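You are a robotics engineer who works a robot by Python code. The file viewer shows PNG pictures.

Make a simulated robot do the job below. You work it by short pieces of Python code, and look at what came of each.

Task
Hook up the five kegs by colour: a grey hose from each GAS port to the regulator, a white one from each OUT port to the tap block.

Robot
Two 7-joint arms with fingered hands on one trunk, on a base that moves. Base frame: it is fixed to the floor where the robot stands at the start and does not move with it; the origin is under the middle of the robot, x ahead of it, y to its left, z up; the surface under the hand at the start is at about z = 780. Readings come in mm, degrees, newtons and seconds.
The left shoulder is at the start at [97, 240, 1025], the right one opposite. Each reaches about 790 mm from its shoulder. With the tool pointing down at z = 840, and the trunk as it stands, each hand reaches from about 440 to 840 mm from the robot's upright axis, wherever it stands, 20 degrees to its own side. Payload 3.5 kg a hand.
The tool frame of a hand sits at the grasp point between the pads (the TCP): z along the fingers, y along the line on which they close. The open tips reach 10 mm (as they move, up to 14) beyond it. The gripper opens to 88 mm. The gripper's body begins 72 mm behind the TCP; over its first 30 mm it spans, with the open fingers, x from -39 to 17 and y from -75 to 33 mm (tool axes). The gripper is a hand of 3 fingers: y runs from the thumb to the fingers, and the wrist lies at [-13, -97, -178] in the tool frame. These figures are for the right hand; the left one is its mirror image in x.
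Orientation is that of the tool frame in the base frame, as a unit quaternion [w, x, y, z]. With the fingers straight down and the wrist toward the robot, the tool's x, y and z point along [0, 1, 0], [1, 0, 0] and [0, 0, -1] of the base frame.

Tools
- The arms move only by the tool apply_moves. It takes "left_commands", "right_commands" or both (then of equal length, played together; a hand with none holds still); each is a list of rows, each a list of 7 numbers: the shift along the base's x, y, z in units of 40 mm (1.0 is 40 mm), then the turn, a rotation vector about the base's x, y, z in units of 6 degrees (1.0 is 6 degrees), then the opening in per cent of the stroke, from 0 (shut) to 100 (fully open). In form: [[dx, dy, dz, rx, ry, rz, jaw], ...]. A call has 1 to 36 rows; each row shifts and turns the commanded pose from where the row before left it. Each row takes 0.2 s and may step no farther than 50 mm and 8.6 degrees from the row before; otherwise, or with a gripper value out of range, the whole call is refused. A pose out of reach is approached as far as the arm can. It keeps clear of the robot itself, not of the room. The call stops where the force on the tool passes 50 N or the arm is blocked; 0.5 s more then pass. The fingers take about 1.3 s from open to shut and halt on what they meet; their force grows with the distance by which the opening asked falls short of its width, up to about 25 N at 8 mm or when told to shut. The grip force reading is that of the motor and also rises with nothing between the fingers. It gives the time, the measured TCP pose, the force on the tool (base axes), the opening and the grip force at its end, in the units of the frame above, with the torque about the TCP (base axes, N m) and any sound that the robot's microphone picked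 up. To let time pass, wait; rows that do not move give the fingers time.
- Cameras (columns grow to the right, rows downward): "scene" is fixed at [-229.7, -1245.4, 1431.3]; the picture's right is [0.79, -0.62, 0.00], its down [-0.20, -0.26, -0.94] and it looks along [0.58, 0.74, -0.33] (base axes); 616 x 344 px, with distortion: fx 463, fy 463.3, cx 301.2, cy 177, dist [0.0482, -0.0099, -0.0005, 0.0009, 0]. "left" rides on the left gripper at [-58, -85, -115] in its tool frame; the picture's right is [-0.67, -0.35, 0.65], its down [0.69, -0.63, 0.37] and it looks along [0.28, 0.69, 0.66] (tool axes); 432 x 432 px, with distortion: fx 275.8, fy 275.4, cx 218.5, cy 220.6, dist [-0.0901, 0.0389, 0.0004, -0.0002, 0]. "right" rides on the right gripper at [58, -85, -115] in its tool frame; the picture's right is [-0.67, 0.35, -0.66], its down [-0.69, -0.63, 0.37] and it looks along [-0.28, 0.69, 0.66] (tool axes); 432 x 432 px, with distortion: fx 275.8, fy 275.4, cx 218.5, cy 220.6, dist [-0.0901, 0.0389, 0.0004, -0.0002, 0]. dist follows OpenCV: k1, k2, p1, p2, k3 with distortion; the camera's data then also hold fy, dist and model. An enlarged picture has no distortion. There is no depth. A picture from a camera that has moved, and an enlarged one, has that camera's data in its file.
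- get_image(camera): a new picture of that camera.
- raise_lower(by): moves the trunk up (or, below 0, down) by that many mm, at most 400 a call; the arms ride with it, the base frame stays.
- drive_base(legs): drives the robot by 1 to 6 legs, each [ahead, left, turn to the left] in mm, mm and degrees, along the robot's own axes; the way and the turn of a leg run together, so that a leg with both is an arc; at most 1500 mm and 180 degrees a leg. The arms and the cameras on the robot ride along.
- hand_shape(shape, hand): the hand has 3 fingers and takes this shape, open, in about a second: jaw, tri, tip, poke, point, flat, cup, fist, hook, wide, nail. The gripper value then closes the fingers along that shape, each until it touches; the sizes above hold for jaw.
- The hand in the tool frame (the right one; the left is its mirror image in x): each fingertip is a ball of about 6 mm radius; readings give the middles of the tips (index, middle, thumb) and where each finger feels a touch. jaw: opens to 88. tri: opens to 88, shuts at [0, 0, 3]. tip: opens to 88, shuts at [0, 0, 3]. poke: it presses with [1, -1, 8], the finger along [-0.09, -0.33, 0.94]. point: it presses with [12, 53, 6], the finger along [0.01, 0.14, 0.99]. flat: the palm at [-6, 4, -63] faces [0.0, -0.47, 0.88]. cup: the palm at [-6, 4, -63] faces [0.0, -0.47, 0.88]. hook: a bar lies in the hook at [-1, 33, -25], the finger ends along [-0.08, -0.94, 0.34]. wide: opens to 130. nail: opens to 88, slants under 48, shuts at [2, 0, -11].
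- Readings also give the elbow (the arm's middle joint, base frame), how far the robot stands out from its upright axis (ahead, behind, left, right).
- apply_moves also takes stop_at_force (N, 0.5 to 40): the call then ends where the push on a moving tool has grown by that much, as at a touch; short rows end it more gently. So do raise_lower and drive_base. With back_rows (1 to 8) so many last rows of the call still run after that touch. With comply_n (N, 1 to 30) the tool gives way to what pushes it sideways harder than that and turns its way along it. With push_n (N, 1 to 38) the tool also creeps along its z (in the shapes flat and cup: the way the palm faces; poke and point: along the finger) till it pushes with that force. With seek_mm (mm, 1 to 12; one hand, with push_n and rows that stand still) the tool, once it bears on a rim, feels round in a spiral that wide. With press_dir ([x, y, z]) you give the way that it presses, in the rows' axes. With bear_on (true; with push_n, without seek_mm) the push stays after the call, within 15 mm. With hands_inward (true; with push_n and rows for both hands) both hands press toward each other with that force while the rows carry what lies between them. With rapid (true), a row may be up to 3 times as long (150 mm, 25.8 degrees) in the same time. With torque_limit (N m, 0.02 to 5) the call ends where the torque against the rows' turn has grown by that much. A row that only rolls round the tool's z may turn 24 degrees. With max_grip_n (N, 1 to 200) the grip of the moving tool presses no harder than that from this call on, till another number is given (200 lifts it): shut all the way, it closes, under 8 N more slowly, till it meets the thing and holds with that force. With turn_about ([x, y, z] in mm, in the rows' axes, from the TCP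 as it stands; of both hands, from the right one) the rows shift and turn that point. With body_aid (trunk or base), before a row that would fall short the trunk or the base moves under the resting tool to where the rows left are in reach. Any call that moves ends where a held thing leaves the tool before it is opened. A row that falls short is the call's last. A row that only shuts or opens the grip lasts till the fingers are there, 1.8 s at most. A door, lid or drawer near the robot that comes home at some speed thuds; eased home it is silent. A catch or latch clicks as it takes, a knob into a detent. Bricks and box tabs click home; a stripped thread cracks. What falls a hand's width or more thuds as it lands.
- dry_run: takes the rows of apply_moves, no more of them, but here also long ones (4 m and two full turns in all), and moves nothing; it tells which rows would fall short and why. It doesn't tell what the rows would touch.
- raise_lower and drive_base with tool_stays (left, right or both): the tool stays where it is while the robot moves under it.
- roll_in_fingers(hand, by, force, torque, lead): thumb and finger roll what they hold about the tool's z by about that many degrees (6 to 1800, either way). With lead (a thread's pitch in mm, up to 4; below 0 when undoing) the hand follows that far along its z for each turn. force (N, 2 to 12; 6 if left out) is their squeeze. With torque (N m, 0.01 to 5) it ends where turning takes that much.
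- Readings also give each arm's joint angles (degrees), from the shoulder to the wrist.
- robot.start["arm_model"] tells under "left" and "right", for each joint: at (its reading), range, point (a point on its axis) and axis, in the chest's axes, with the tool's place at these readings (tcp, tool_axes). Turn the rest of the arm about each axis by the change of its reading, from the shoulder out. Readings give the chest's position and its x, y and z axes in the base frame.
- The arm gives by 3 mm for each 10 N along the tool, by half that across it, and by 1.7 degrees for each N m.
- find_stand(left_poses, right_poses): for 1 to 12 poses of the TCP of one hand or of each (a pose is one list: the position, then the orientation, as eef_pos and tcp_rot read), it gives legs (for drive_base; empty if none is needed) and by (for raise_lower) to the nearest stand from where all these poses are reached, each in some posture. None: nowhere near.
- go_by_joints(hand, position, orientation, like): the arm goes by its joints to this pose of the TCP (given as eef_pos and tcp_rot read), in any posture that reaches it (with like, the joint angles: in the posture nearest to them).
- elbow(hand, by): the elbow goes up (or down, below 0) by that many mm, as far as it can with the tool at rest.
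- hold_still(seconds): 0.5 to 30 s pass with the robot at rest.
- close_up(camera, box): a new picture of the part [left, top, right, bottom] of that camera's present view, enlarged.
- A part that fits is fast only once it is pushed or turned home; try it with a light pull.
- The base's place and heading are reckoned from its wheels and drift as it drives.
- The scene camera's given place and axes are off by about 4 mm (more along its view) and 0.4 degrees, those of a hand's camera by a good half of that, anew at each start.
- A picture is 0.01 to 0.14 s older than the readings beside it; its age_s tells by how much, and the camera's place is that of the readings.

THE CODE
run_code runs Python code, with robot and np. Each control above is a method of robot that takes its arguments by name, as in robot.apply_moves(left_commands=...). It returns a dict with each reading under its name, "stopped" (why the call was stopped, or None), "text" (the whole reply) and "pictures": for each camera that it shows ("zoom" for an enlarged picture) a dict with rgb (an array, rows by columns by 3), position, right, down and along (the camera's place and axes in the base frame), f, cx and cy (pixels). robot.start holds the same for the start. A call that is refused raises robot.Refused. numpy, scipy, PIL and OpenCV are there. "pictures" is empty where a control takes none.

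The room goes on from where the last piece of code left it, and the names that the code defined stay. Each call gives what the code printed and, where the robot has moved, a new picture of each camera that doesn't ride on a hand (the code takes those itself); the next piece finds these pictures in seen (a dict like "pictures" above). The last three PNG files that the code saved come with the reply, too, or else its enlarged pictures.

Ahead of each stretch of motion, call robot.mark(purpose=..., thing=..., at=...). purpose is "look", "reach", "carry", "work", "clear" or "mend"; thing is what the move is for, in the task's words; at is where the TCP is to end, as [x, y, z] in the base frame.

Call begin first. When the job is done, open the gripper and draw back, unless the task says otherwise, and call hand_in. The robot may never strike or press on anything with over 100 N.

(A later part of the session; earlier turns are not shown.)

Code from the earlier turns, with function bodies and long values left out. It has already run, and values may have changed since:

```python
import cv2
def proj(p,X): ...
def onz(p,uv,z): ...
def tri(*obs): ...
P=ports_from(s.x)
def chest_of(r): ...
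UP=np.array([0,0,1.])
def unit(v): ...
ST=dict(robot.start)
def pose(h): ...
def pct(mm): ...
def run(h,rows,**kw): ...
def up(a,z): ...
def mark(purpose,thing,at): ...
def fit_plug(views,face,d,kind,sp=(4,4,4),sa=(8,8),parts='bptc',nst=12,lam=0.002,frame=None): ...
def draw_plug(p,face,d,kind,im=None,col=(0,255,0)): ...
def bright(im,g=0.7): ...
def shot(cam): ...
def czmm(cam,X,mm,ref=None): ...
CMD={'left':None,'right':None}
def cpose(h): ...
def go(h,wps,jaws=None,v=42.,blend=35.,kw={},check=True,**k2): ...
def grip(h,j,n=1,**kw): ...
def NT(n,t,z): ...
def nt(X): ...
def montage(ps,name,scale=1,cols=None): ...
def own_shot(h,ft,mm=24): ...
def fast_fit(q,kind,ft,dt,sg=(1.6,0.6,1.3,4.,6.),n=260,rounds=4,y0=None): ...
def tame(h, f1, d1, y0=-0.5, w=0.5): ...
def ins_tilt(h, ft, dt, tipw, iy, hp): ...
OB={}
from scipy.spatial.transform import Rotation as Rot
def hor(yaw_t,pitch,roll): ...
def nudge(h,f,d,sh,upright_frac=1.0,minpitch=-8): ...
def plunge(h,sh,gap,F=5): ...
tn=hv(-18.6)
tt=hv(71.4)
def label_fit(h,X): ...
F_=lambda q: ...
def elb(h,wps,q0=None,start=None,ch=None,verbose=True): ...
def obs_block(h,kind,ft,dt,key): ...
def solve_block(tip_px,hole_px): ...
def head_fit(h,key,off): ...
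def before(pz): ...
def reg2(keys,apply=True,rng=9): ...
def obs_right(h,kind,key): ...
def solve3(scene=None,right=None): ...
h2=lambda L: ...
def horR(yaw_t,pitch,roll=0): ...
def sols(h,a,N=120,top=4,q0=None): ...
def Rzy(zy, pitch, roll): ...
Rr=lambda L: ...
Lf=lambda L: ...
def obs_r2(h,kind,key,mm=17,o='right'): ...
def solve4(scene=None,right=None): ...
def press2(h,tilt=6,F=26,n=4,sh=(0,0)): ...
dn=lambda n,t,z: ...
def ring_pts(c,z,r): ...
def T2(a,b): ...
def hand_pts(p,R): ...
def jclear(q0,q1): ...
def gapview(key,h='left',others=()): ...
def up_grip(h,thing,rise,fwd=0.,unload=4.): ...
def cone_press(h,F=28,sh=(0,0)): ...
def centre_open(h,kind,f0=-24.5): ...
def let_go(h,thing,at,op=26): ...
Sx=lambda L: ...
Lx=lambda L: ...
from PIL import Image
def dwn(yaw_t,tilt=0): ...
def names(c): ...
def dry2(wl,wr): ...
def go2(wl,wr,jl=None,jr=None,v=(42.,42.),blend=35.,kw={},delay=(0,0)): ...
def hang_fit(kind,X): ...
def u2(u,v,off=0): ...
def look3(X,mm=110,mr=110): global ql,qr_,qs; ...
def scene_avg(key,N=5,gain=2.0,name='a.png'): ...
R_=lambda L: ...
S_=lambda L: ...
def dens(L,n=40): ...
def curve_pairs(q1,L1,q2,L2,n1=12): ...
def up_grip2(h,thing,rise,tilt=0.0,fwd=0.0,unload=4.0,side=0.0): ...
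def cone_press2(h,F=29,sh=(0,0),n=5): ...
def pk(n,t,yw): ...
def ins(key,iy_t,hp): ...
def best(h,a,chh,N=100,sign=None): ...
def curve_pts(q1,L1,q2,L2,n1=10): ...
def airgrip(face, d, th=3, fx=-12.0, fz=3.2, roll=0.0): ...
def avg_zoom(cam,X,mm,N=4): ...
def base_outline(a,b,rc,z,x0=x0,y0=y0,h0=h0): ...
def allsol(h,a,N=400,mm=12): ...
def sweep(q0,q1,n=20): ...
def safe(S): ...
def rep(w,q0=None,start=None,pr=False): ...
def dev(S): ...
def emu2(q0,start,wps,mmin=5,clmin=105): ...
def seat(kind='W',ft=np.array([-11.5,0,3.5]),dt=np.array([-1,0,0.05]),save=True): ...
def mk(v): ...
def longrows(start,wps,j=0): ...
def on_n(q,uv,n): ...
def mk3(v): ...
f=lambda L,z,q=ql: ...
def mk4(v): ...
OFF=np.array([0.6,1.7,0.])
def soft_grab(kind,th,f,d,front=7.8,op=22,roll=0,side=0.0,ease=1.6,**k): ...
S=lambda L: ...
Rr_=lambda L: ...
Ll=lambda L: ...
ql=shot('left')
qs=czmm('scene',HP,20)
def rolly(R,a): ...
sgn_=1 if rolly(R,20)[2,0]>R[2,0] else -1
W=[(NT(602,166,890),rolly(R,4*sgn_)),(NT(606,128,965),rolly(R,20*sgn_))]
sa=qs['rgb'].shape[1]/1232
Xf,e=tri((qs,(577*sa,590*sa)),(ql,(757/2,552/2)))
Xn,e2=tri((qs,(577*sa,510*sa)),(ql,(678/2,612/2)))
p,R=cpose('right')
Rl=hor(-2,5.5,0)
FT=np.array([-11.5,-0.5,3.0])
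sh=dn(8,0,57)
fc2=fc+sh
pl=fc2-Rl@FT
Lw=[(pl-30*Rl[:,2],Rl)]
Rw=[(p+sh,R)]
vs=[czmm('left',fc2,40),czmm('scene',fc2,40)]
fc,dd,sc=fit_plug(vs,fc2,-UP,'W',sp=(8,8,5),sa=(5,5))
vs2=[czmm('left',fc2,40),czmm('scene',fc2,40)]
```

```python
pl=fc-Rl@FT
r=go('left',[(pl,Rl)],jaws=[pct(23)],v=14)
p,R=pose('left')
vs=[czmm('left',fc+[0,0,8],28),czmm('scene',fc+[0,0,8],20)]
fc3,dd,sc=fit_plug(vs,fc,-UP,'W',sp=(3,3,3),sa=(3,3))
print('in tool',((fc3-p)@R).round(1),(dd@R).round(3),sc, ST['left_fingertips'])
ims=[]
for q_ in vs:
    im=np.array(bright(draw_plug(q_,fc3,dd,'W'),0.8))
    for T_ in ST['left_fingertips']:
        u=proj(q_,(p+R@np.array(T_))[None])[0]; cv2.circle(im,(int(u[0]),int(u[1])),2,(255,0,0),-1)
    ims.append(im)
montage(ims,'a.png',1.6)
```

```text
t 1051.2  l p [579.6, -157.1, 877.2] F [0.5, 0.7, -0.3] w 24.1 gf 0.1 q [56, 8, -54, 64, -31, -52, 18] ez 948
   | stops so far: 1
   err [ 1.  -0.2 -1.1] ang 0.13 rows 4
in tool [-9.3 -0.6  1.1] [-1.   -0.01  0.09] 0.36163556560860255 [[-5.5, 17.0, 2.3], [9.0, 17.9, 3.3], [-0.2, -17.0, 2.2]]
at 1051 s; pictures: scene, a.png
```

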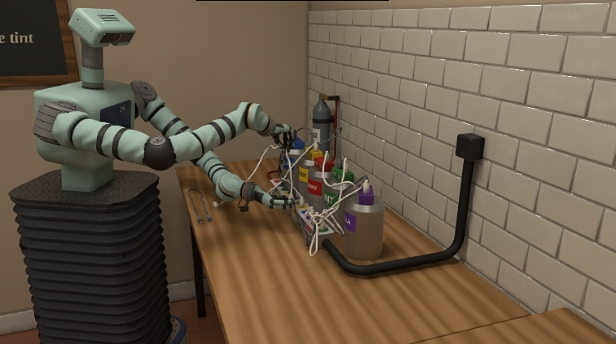

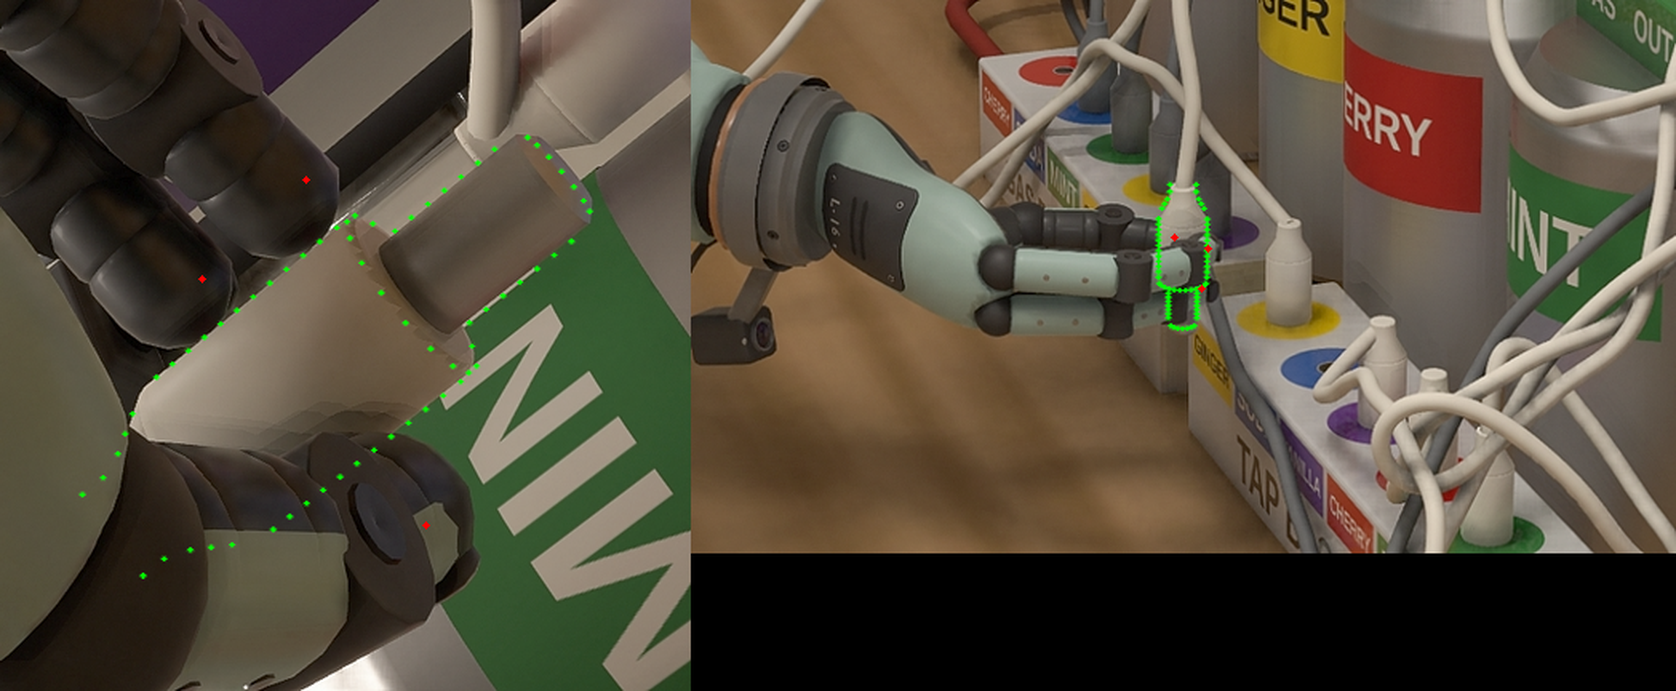

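```python
p,R=pose('left'); d_=R@np.array([1.6,0,-1.5])
r=run('left',[[*(d_/40).tolist(),0,0,0,pct(23)]]); CMD['left']=None
r=run('left',[[0,0,0,0,0,0,0]],max_grip_n=6)
r=grip('left',0,max_grip_n=14)
f1,d1,s_=seat('W',ft=np.array([-11,0,2.8]),dt=np.array([-1,0,0.09]))
print(f1.round(1),d1.round(3),ST['left_fingertips'])
```

```text
t 1051.8  l p [577.2, -157.0, 879.8] F [-0.2, 0.3, 0.0] w 24.1 gf 0.1 q [56, 8, -54, 64, -30, -53, 17] ez 948
   | stops so far: 1
t 1052.9  l p [577.3, -157.0, 879.7] F [0.6, -0.5, -0.3] w 12.5 gf 5.3 q [56, 8, -54, 64, -30, -53, 17] ez 948
   | left_touch: [[-4.9, 6.6, 4.1], [8.5, 6.2, 5.3], [-0.3, -8.6, 4.3]]
   | stops so far: 1
t 1053.6  l p [577.3, -157.0, 879.7] F [-0.1, -0.5, 0.2] w 9.9 gf 14.1 q [56, 8, -54, 64, -30, -53, 17] ez 948
   | left_touch: [[-5.3, 5.6, 4.4], [8.8, 5.5, 4.7], [0.0, -8.5, 3.5]]
   | stops so far: 1
inhand [-12.16   0.84   8.06] yaw 3.9 pitch 6.9 z0 6.6 y0 0.0 sc 0.199 [0.58]
   seat 6.6 pitch 6.9
[-12.2   0.8   8.1] [-0.99  0.07  0.12] [[-5.2, 9.2, 3.5], [8.7, 8.7, 3.8], [-0.2, -11.6, 1.6]]
at 1054 s; pictures: scene, a.png
```

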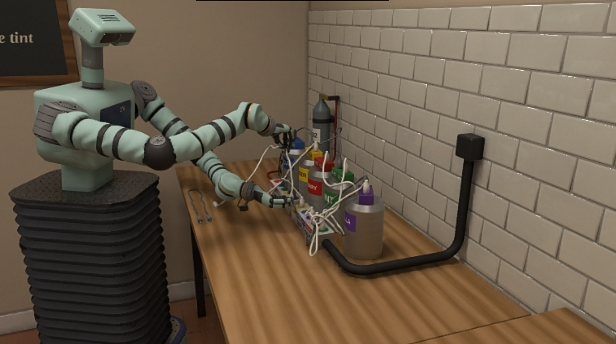

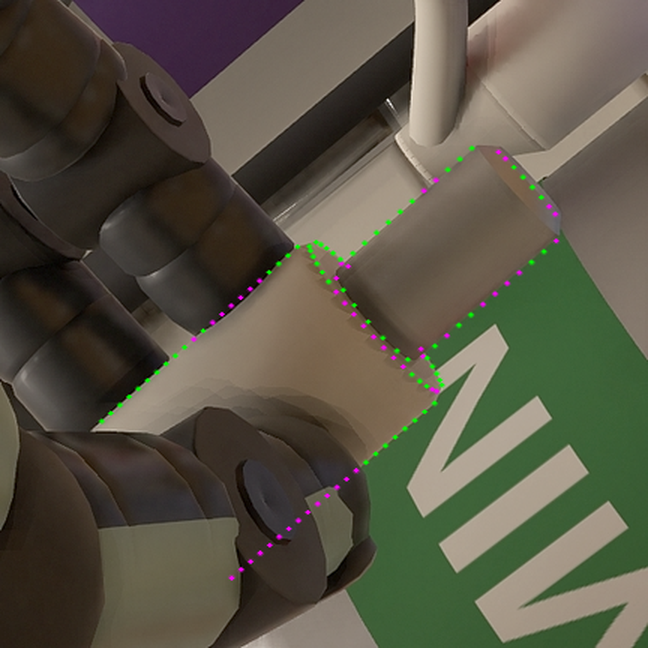

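```python
p,R=pose('left'); d_=R@np.array([-0.8,0,2.6])
mark('mend','white soda hose plug',p+d_)
r=run('left',[[0,0,0,0,0,0,pct(21)],[*(d_/40).tolist(),0,0,0,pct(21)]]); CMD['left']=None
print(((pose('left')[0]-p)@R).round(1))
r=run('left',[[0,0,0,0,0,0,0]],max_grip_n=6)
r=grip('left',0,max_grip_n=14)
f1,d1,s_=seat('W',ft=np.array([-11,0,3.8]),dt=np.array([-1,0,0.09]))
print(f1.round(1),d1.round(3),ST['left_fingertips'])
```

```text
t 1055.4  l p [579.5, -157.7, 878.8] F [0.7, -0.2, 0.5] w 20.8 gf 0.1 q [56, 8, -54, 64, -31, -52, 18] ez 949
   | stops so far: 1
[-0.7 -0.1  2.4]
t 1056.8  l p [579.3, -157.7, 878.9] F [0.0, -0.2, -0.4] w 10.6 gf 6.1 q [56, 8, -54, 64, -31, -52, 18] ez 951
   | left_touch: [[-5.3, 5.2, 3.2], [8.8, 6.0, 3.2], [0.6, -9.1, 1.2]]
   | stops so far: 1
t 1057.5  l p [579.3, -157.7, 878.9] F [1.0, 0.4, -0.5] w 10.3 gf 13.8 q [56, 8, -54, 64, -31, -52, 18] ez 951
   | left_touch: [[-6.4, 6.1, 3.1], [9.8, 6.0, 2.1], [-0.4, -9.1, 1.9]]
   | stops so far: 1
inhand [-11.38   0.8    4.69] yaw 2.5 pitch 7.4 z0 3.2 y0 0.3 sc 0.215 [0.72]
   seat 2.8 pitch 7.4
[-11.4   0.8   4.7] [-0.99  0.04  0.13] [[-5.9, 9.5, 2.8], [10.5, 9.7, 3.8], [-0.3, -12.9, 1.6]]
at 1057 s; pictures: scene, a.png
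```

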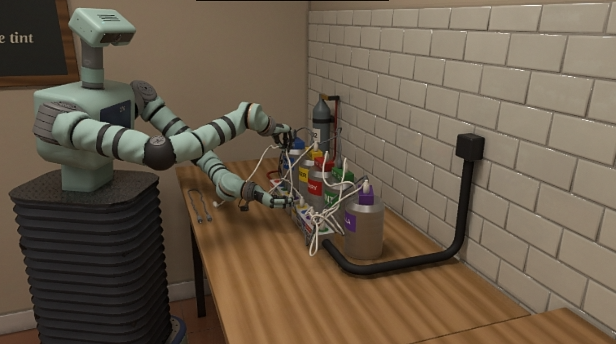

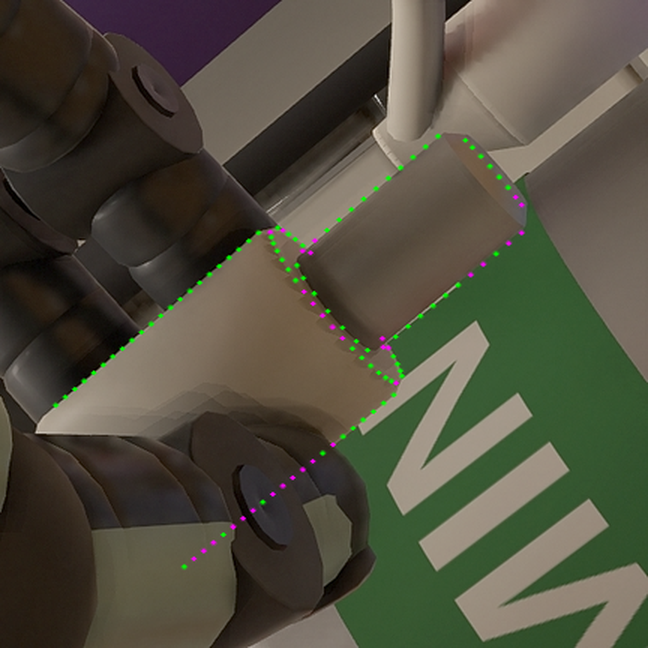

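```python
FT=tame('left',f1,d1); DT=d1; key='Tsoda'
hov,tau=ins_tilt('left',FT,DT,P[key]+OFF+[0,0,11],-2-18.6,6.5)
p,R=cpose('right'); pl,Rl0=cpose('left')
Lw=[(hov[0]+dn(-14,0,8),hov[1]),hov]; Rw=[(NT(640,120,992),R)]
mark('carry','white soda hose to the tap block',hov[0])
r=go2(Lw,Rw,jl=[0,0],jr=[0],v=(18.,14.),blend=12.)
f2,d1=obs_block('left','W',FT,DT,key)
```

```text
t 1059.3  l p [626.8, -174.8, 867.1] F [0.6, -0.7, -1.6] w 10.0 gf 13.8 q [62, 8, -54, 51, -31, -43, 19] ez 974
t 1059.3  r p [647.2, -90.0, 990.8] F [-0.5, -0.2, 1.3] w 0.0 gf 19.8 q [82, 20, -47, 56, 85, -52, 12] ez 1086
   | left_touch: [[-5.2, 7.7, 2.9], [9.9, 6.0, 2.7], [-0.5, -8.3, 1.5]]
   | stops so far: 1
rows 4
inhand [-10.65   1.9    4.  ] yaw 2.1 pitch 7.0 z0 2.7 y0 1.5 sc 0.205 [0.64]
dir [-0.005, 0.0, -1.0]
label: lateral -0.8 dz 0.4 sc 16.1 dir [0.82, 0.57, 0.0]
tip-port model [-0.8 -0.3  9.2] pitch 7.3
scene: tip px [359. 346.] hole px [364. 478.]
at 1059 s; pictures: scene, a.png
```

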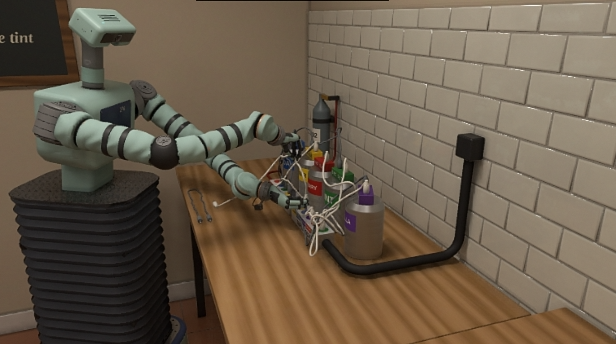

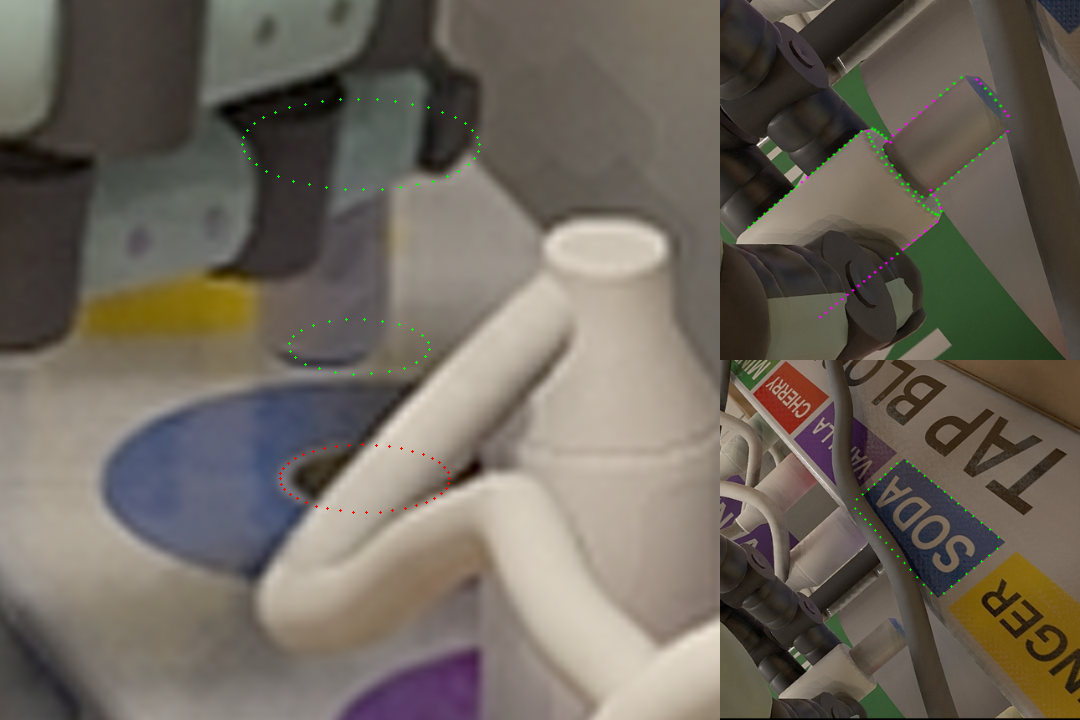

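```python
x,e=solve3(scene=((322,339),(362,479)))
r=nudge('left',f2,d1,[-e[0],-e[1],-(e[2]-6.5)],minpitch=4.5); OFF=OFF-x; FT=tame('left',f2,d1); DT=d1
f2,d1=obs_block('left','W',FT,DT,key); obs_r2('left','W',key)
```

```text
resid [-0.9  2.7 -0.2] fit err [ 0.1  0.2 -0.   0.2] tip-hole [-1.7  2.4  9. ]
t 1060.0  l p [626.4, -177.5, 866.7] F [1.1, -0.4, 0.0] w 9.4 gf 13.6 q [63, 7, -54, 48, -33, -42, 21] ez 973
   | left_touch: [[-5.1, 7.2, 3.3], [9.7, 7.0, 3.1], [-0.3, -8.5, 2.0]]
   | stops so far: 1
inhand [-11.04   2.04   4.42] yaw 10.2 pitch 18.2 z0 0.7 y0 -0.1 sc 0.187 [0.62]
dir [0.141, -0.2, -0.97]
label: lateral -0.8 dz -1.0 sc 16.7 dir [0.82, 0.57, 0.0]
tip-port model [ 1.4 -4.8  8.9] pitch 6.6
scene: tip px [423. 363.] hole px [364. 478.]
right: tip px [503. 363.] hole px [329. 404.]
at 1060 s; pictures: scene, a.png, b.png
```

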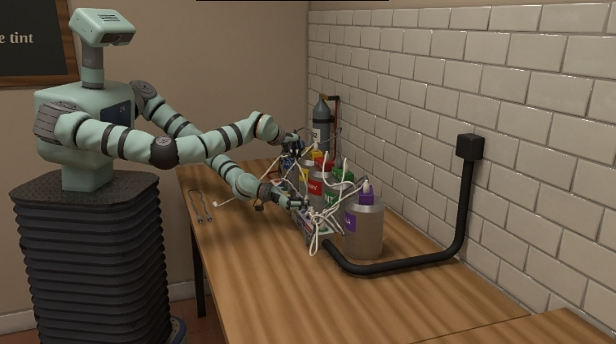

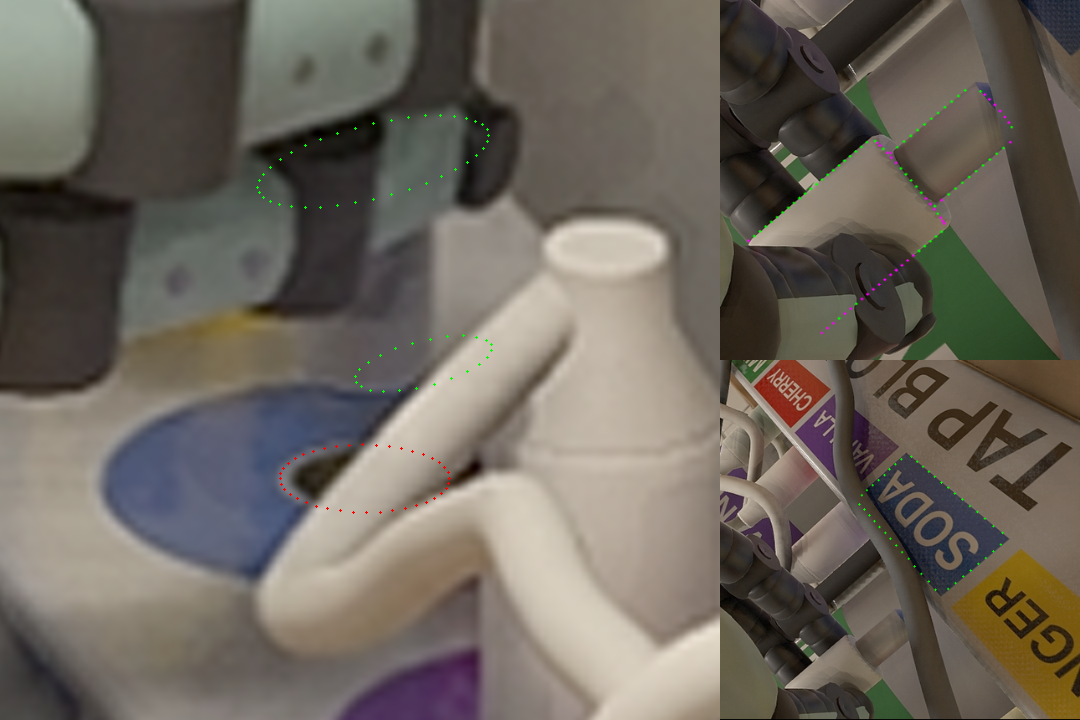

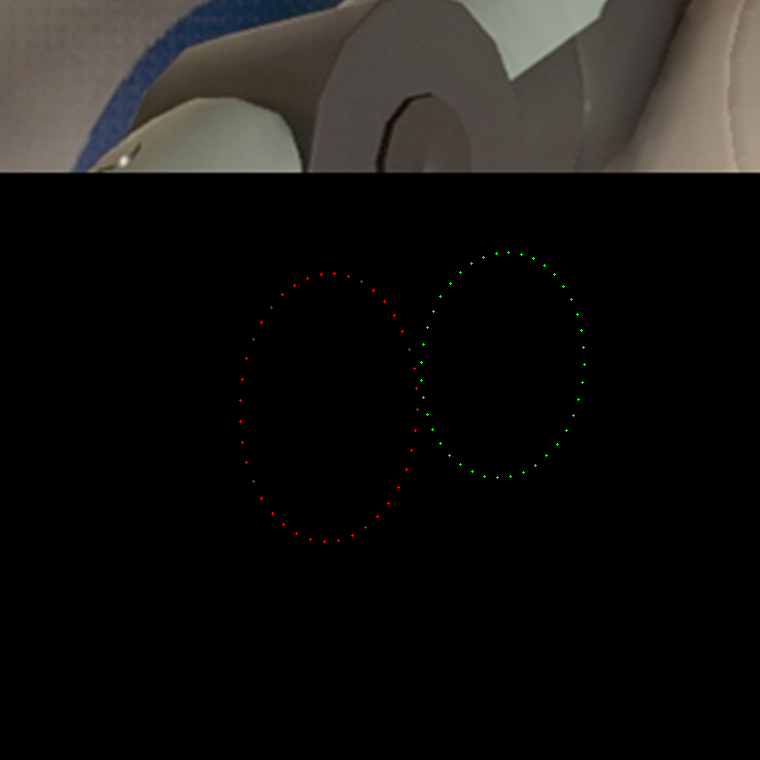

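```python
q=own_shot('left',FT); f2,d1,im,sc,inl=fast_fit(q,'W',np.array([-10.65,1.9,4.0]),DT,sg=(0.8,0.3,0.6,1.0,1.0),n=100,rounds=2)
p,R=pose('left'); face=p+R@f2; dw=R@d1; X=P[key]
qs=OB['qs']; k=8; hf=45; uv0=proj(qs,(X+[0,0,8])[None])[0]; x0,y0=int(uv0[0]-hf),int(uv0[1]-hf); g=lambda Y:((proj(qs,Y[None])[0]-[x0,y0])*k+(k-1)/2)
OB.update(tip=face+15.6*dw-X-OFF,tpx=g(face-OFF+dw*14.8)); print(dw.round(3),OB['tip'].round(1),OB['tpx'])
x,e=solve3(scene=((368,378),(362,479)))
montage([im],'a.png',1.3)
```

```text
inhand [-12.08   2.33   4.79] yaw 1.9 pitch 7.0 z0 3.3 y0 1.9 sc 0.205 [0.65]
[ 0.01  0.01 -1.  ] [-0.3 -2.2  7.4] [382.32 377.63]
resid [-0.   1.2  0.2] fit err [-0.2 -0.8  0.1 -0.7] tip-hole [-0.3 -1.1  7.7]
at 1060 s; pictures: a.png
```

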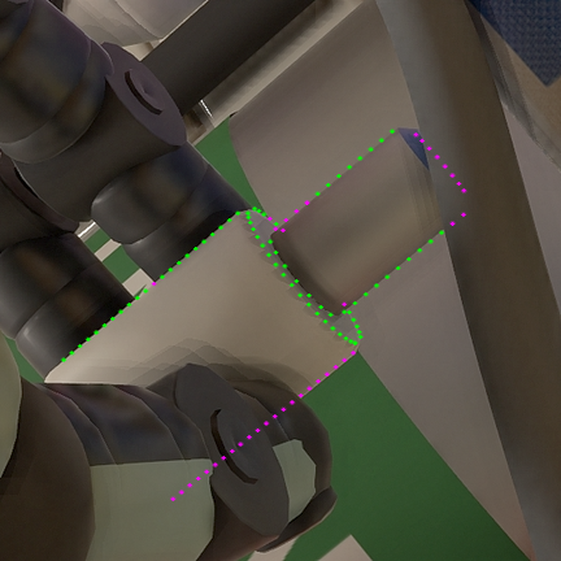

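```python
mark('work','white soda hose into the tap block',pose('left')[0]-[0,0,23])
dep=plunge('left',-e[:2]*0.9,e[2],F=4)
gapview(key)
```

```text
t 1061.5 stopped in row 5 (left hand): the force on the tool changed by as much as was asked; the commanded pose now lies on the row's line, as far along as the tool got l p [627.5, -176.6, 854.6] F [0.7, -0.7, -0.1] w 9.1 gf 13.9 q [63, 6, -54, 46, -36, -41, 24] ez 973
   | left_touch: [[-5.2, 7.3, 2.9], [9.5, 5.6, 2.9], [-0.2, -8.6, 2.4]]
   | stops so far: 1
depth 4.4
at 1062 s; pictures: scene, a.png
```

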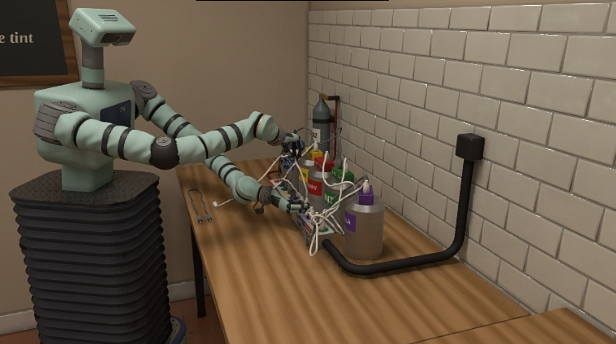

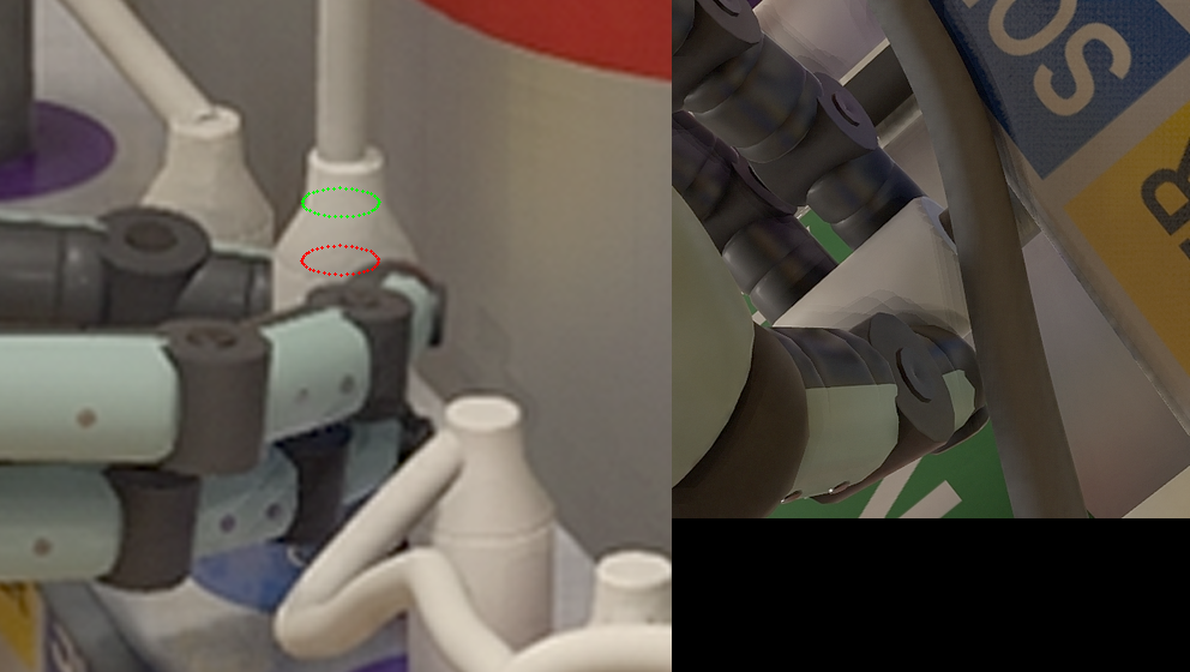

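```python
b_=-0.8*unit(np.r_[pose('left')[1][:2,2],0])
ok=press2('left',tilt=2.0,F=14,n=3,sh=b_[:2]); print(ok)
gapview(key); print('pitch',np.degrees(np.arcsin(-pose('left')[1][2,2])))
```

```text
t 1063.0  l p [626.7, -176.6, 845.9] F [-0.2, -2.3, 11.1] w 7.0 gf 25.0 q [63, 5, -54, 43, -36, -39, 25] ez 975
   | left_touch: [[-5.0, 6.4, 2.9], [8.4, 6.5, 3.8], [0.8, -8.2, 2.2]]
   | stops so far: 1
False
pitch 8.640149197560838
at 1063 s; pictures: scene, a.png
```

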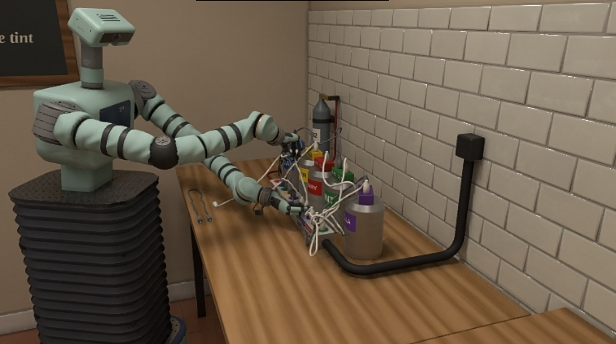

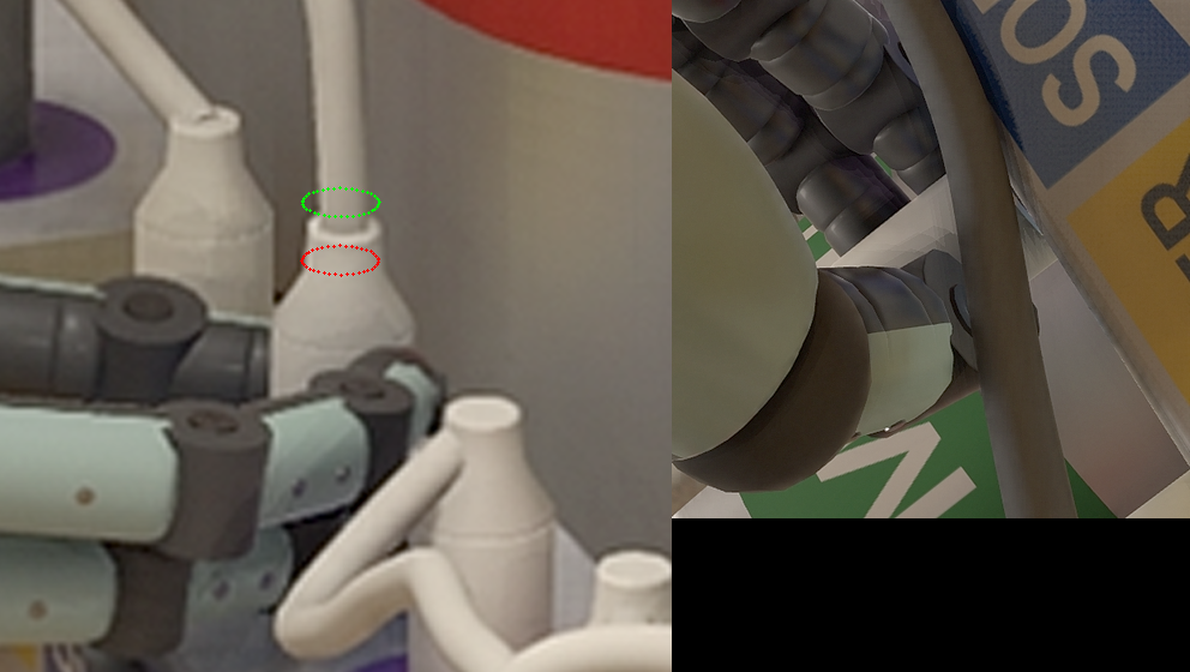

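```python
up_grip2('left','white soda hose into the tap block',18,tilt=0.0,fwd=1.2)
run('left',[[0,0,0.04,0,0,0,pct(18)]]); CMD['left']=None
gapview(key)
```

```text
t 1064.3  l p [629.4, -176.2, 863.2] F [-0.1, 0.6, 0.0] w 21.1 gf 0.0 q [63, 7, -53, 49, -29, -41, 18] ez 979
   | stops so far: 1
rose [ 2.7  0.4 17.3] pitch 9.0
t 1064.7  l p [627.8, -176.0, 864.7] F [0.0, -0.1, 0.1] w 19.5 gf 0.2 q [63, 8, -53, 50, -29, -41, 17] ez 975
   | stops so far: 1
at 1065 s; pictures: scene, a.png
```

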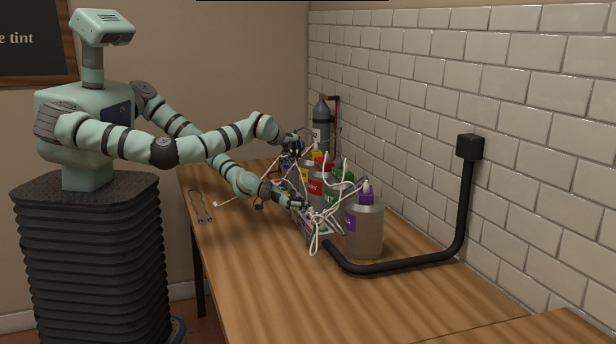

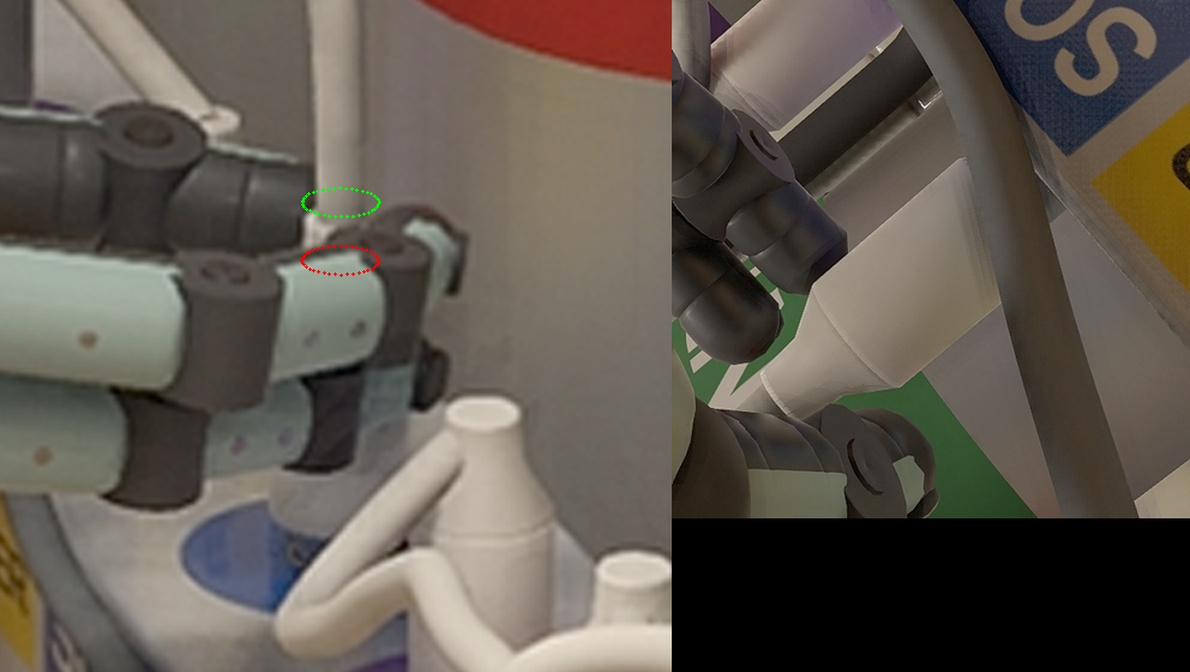

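```python
p,R=pose('left'); Xf=P[key]+OFF+[0,0,3.5]
ft0=(Xf-p)@R; dt0=(-UP)@R; print(ft0.round(1),dt0.round(2))
q=own_shot('left',ft0+[14,0,0]); f3,d3,im,sc,inl=fast_fit(q,'W',ft0,dt0,sg=(1.5,0.8,1.3,1.0,1.0),n=120,rounds=2)
montage([im],'a.png',1.3)
```

```text
[-29.4   2.7   6.8] [-0.99  0.04  0.16]
inhand [-28.23   3.59   7.9 ] yaw 8.7 pitch 15.3 z0 0.1 y0 -0.9 sc 0.125 [0.44]
at 1065 s; pictures: a.png
```

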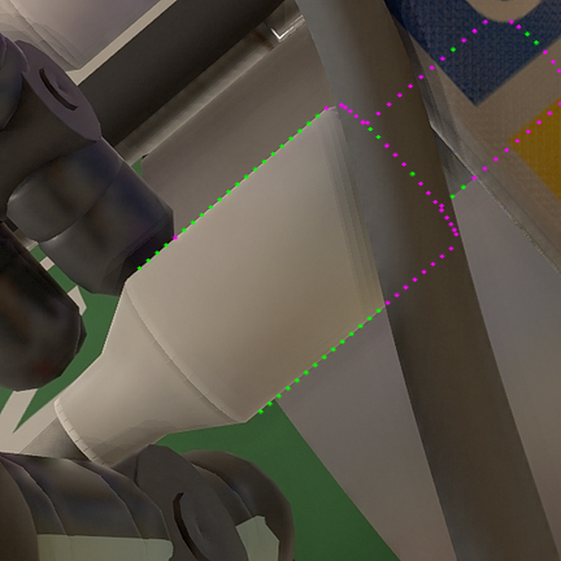

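```python
run('left',[[0,0,2.0/40,0,0,0,pct(18)]]); CMD['left']=None
ok=cone_press2('left',F=29); print('snap',ok)
gapview(key)
```

```text
t 1065.2  l p [627.6, -175.5, 867.2] F [0.6, 0.3, 0.7] w 18.9 gf 0.1 q [63, 8, -53, 50, -28, -42, 16] ez 975
   | stops so far: 1
t 1066.4  l p [627.6, -175.1, 867.1] F [0.1, -1.2, 1.1] w 4.7 gf 24.8 q [63, 8, -53, 50, -28, -42, 16] ez 974
   | left_touch: [[-5.2, 7.1, 2.3], -, [-0.3, -5.1, 1.7]]
   | stops so far: 1
t 1068.3  l p [626.1, -176.5, 862.1] F [1.1, -0.9, 29.8] w 2.8 gf 24.8 q [63, 6, -53, 46, -34, -40, 21] ez 974
   | left_touch: [[-4.9, 7.1, 3.1], [4.1, 3.3, 2.7], [1.4, -5.2, 1.8]]
   | heard: snap
   | stops so far: 1
snap True
at 1068 s; pictures: scene, a.png
```

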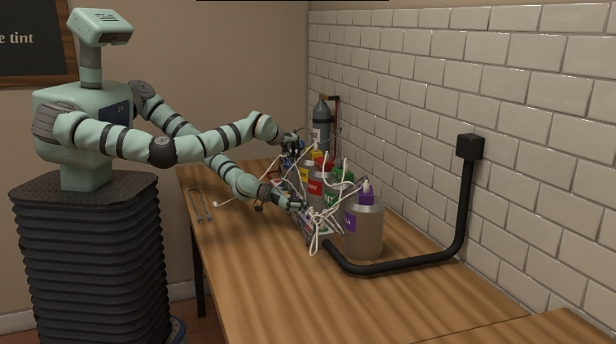

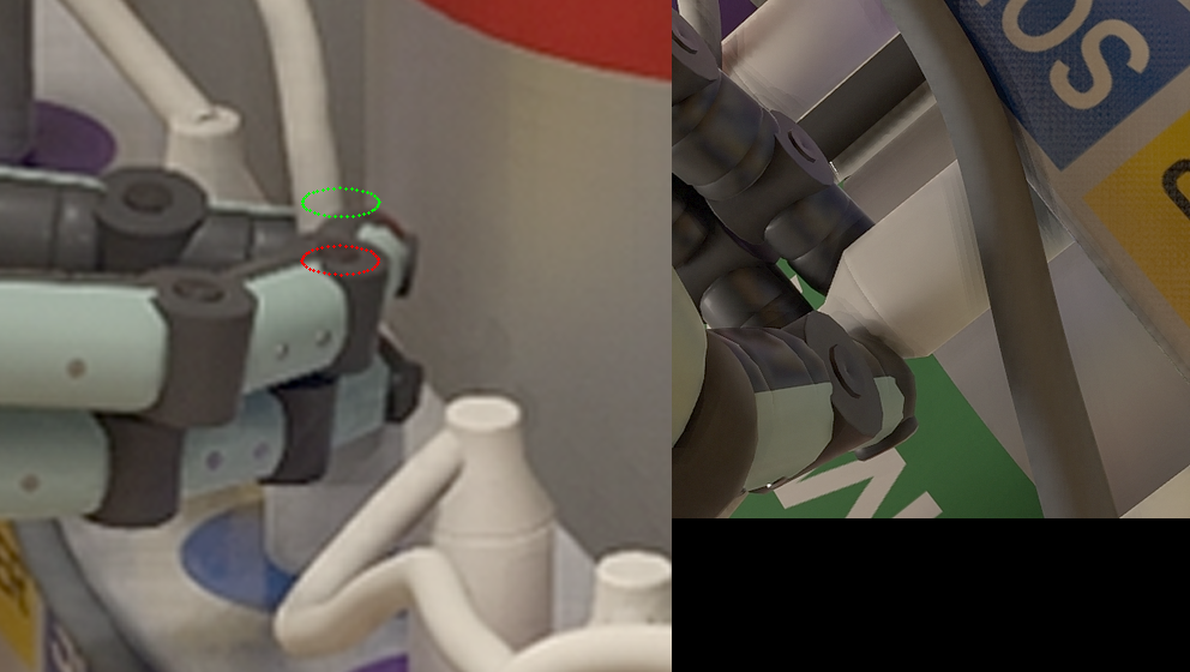

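```python
qs=czmm('scene',NT(470,300,830),160); qr_=shot('right')
Image.fromarray(bright(qs['rgb'])).resize((1232,692),Image.LANCZOS).save('a.png')
Image.fromarray(bright(qr_['rgb'])).resize((1000,1000),Image.LANCZOS).save('b.png')
q2=czmm('scene',NT(720,350,1000),90); Image.fromarray(bright(q2['rgb'])).resize((1232,692),Image.LANCZOS).save('c.png')
```

```text
at 1068 s; pictures: a.png, b.png, c.png
```

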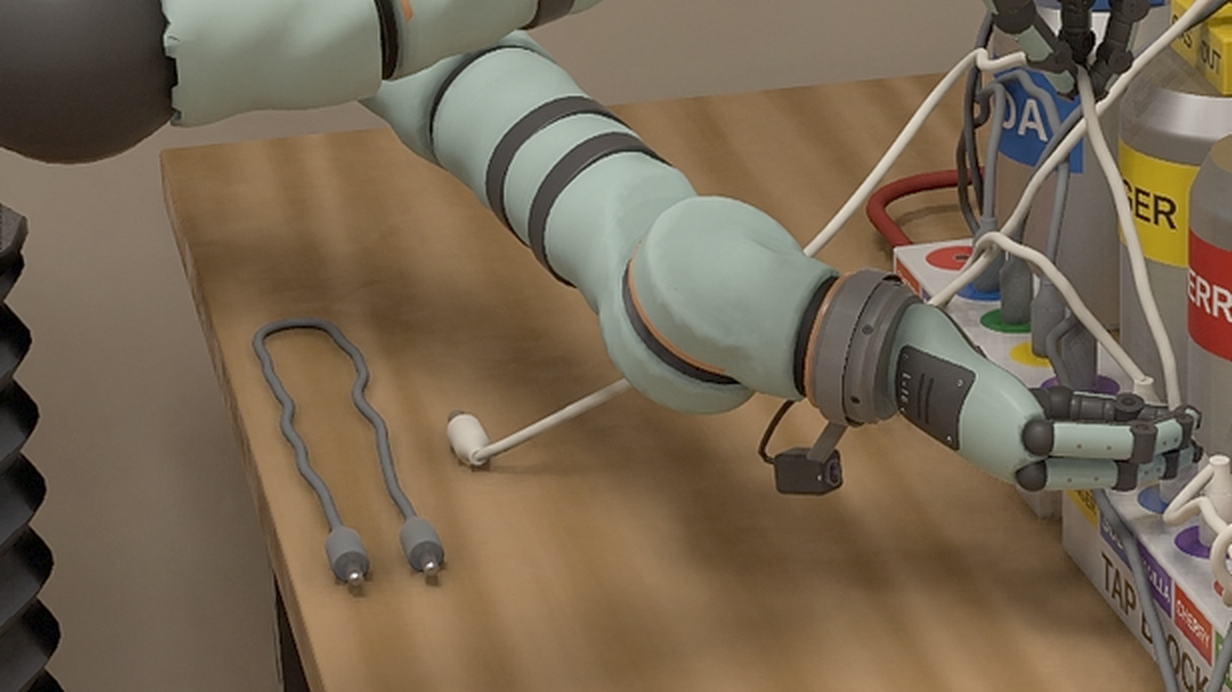

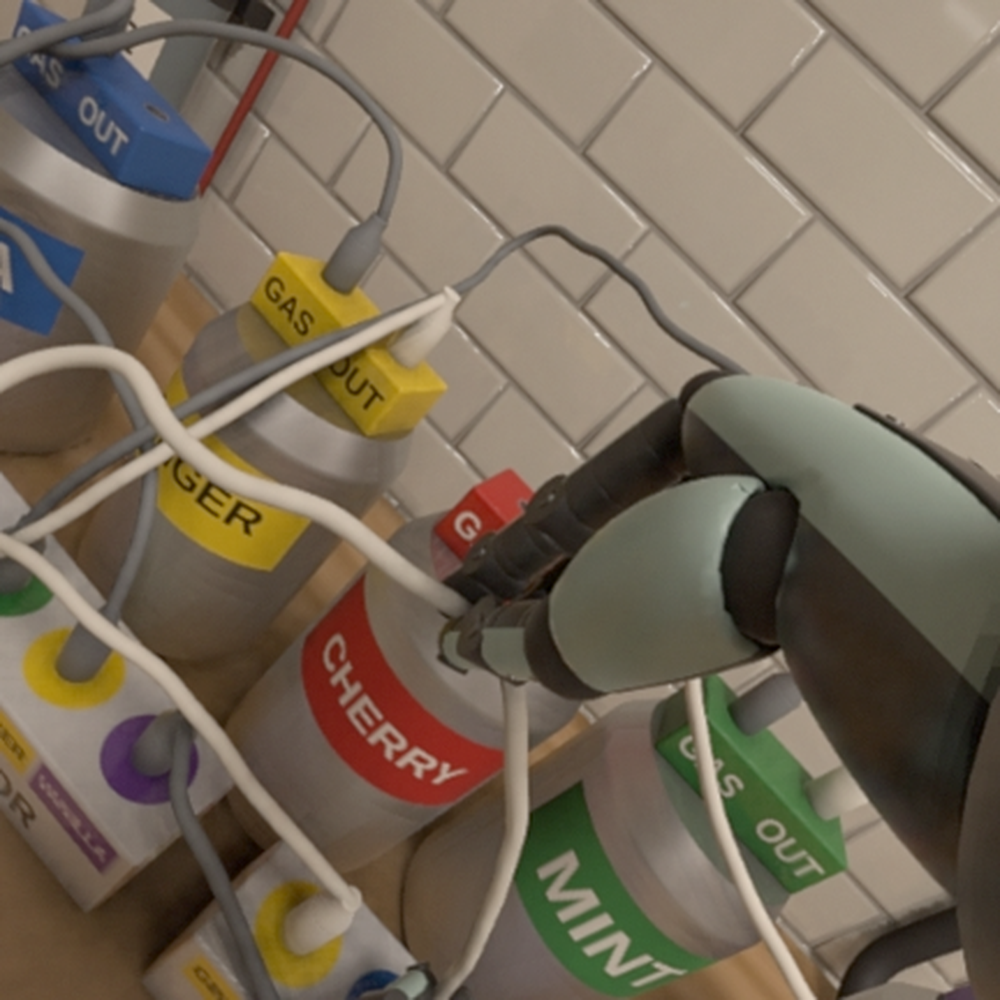

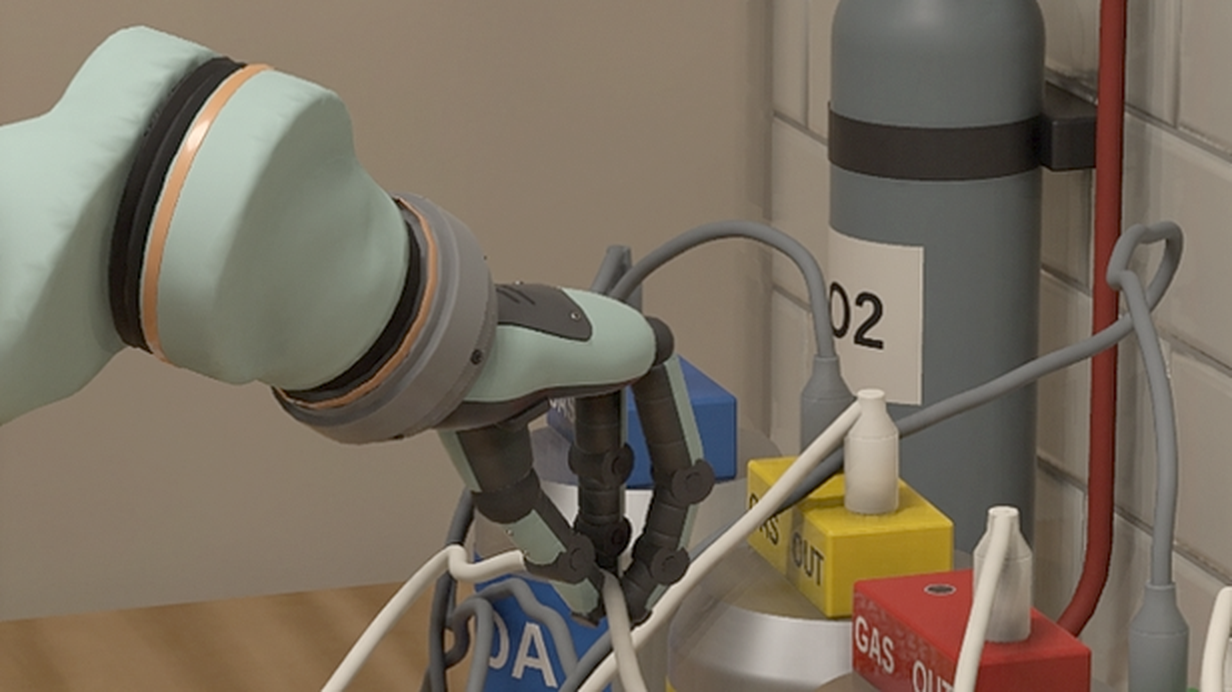

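```python
s2=q2['rgb'].shape[1]/1232; sr=432/1000
L1=[(x*s2,y*s2) for x,y in[(825,350),(821,295),(795,254),(742,228),(690,240),(640,272),(615,297),(540,390),(465,500),(442,590)]]
L2=[(x*sr,y*sr) for x,y in[(382,222),(393,160),(372,107),(322,66),(260,38),(192,27),(132,37),(80,48),(30,50)]]
curve_pairs(qr_,L2,q2,L1,12)
s1=qs['rgb'].shape[1]/1232
print('b neck',nt(onz(qs,(478*s1,458*s1),788.)).round(),'face',nt(onz(qs,(461*s1,427*s1),788.)).round())
print('G4',[nt(onz(qs,(x*s1,y*s1),788.)).round() for x,y in[(352,568),(428,558)]])
```

```text
[(758, 268, 1012), (663, 215, 1038)]
[(759, 275, 1028), (677, 227, 1045)]
[(752, 285, 1040), (695, 248, 1049)]
[(740, 294, 1046), (726, 284, 1048)]
[]
[]
[(769, 380, 1025)]
[(805, 441, 1005), (747, 380, 1019)]
[(844, 509, 974), (734, 385, 1009)]
[(874, 573, 938), (725, 392, 995)]
[(719, 402, 982)]
[(717, 420, 968)]
b neck [397. 273. 788.] face [396. 313. 788.]
G4 [array([326., 170., 788.]), array([359., 170., 788.])]
at 1068 s; pictures: none, as the robot has not moved
```

```python
ch=chest_of(ST); qnow=np.array(ST['left_joint angles']); cur=pose('left')
pkG=pk(359,170,-87); print(nt(pkG[0]).round(), best('left',pkG,ch))
pkG2=pk(326,170,-87); print(best('left',pkG2,ch))
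for iy in(-25,-10,5): print('Rcherry',iy,best('left',up(ins('Rcherry',iy,7),11),ch))
for iy in(-25,-10,5,20): print('Gcherry',iy,best('left',up(ins('Gcherry',iy,0),11),ch))
for iy in(-25,-10,5,20): print('Osoda',iy,best('left',up(ins('Osoda',iy,0),11),ch))
W=[(NT(590,35,880),hor(0,9,0)),(NT(470,90,890),hor(25,45,0)),up(pkG,45),pkG]
o=emu2(qnow,cur,W,mmin=3,clmin=90); print(None if o is None else (o[:3],o[3][::4].round()))
print(robot.dry_run(left_commands=longrows(cur,W))['text'][:300])
```

```text
[359. 182. 791.]  [33, 3, -54, 104, 42, -149, 146] m15 c94 | [112, 7, -122, 105, -140, 87, -42] m24 c189 |
 [64, 14, -83, 106, 90, -155, -164] m8 c190 | [112, 3, -120, 106, -140, 91, -40] m24 c199 |
Rcherry -25  [27, 64, -44, 97, -116, -16, 100] m47 c124 | [12, 29, 0, 96, -97, 36, 23] m48 c101 |
Rcherry -10  [10, 26, -4, 103, 52, -21, -100] m41 c93 | [72, 69, -109, 105, 107, 64, -137] m35 c124 |
Rcherry 5  [16, 37, -24, 106, -23, -36, -7] m38 c119 | [80, 60, -118, 107, 121, 86, -151] m21 c124 |
Gcherry -25  [73, 46, -68, 69, -71, -9, 68] m67 c255 | [81, 48, -83, 70, 102, 18, -108] m62 c255 |
Gcherry -10  [81, 45, -81, 74, -17, -35, 38] m66 c255 | [101, 42, -116, 74, 141, 46, -131] m23 c255 |
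Gcherry 5  [85, 38, -85, 72, 3, -57, 38] m61 c255 | [59, 20, -30, 71, 145, 43, 142] m19 c202 |
Gcherry 20  [89, 28, -88, 62, 17, -74, 41] m51 c255 | [61, 6, -19, 60, 121, 54, 143] m29 c201 |
Osoda -25  [30, 31, 19, 90, 100, -61, -121] m51 c137 | [27, 47, 2, 89, -88, 40, 31] m55 c180 |
Osoda -10  [25, 46, -2, 99, 62, -27, -87] m45 c171 | [77, 84, -93, 101, 111, 36, -122] m43 c255 |
Osoda 5  [27, 35, -1, 104, 23, -39, -54] m40 c139 | [97, 77, -117, 106, 133, 60, -143] m29 c255 |
Osoda 20  [31, 22, 0, 104, 0, -52, -42] m40 c116 | [39, 54, -31, 105, 145, 63, 151] m19 c222 |
None
every row is in reach
left fingertips at the last pose, as now bent (base frame): [[408.0, 52.0, 776.0], [407.0, 65.0, 775.0], [393.0, 63.0, 776.0]]
at 1068 s; pictures: scene
```

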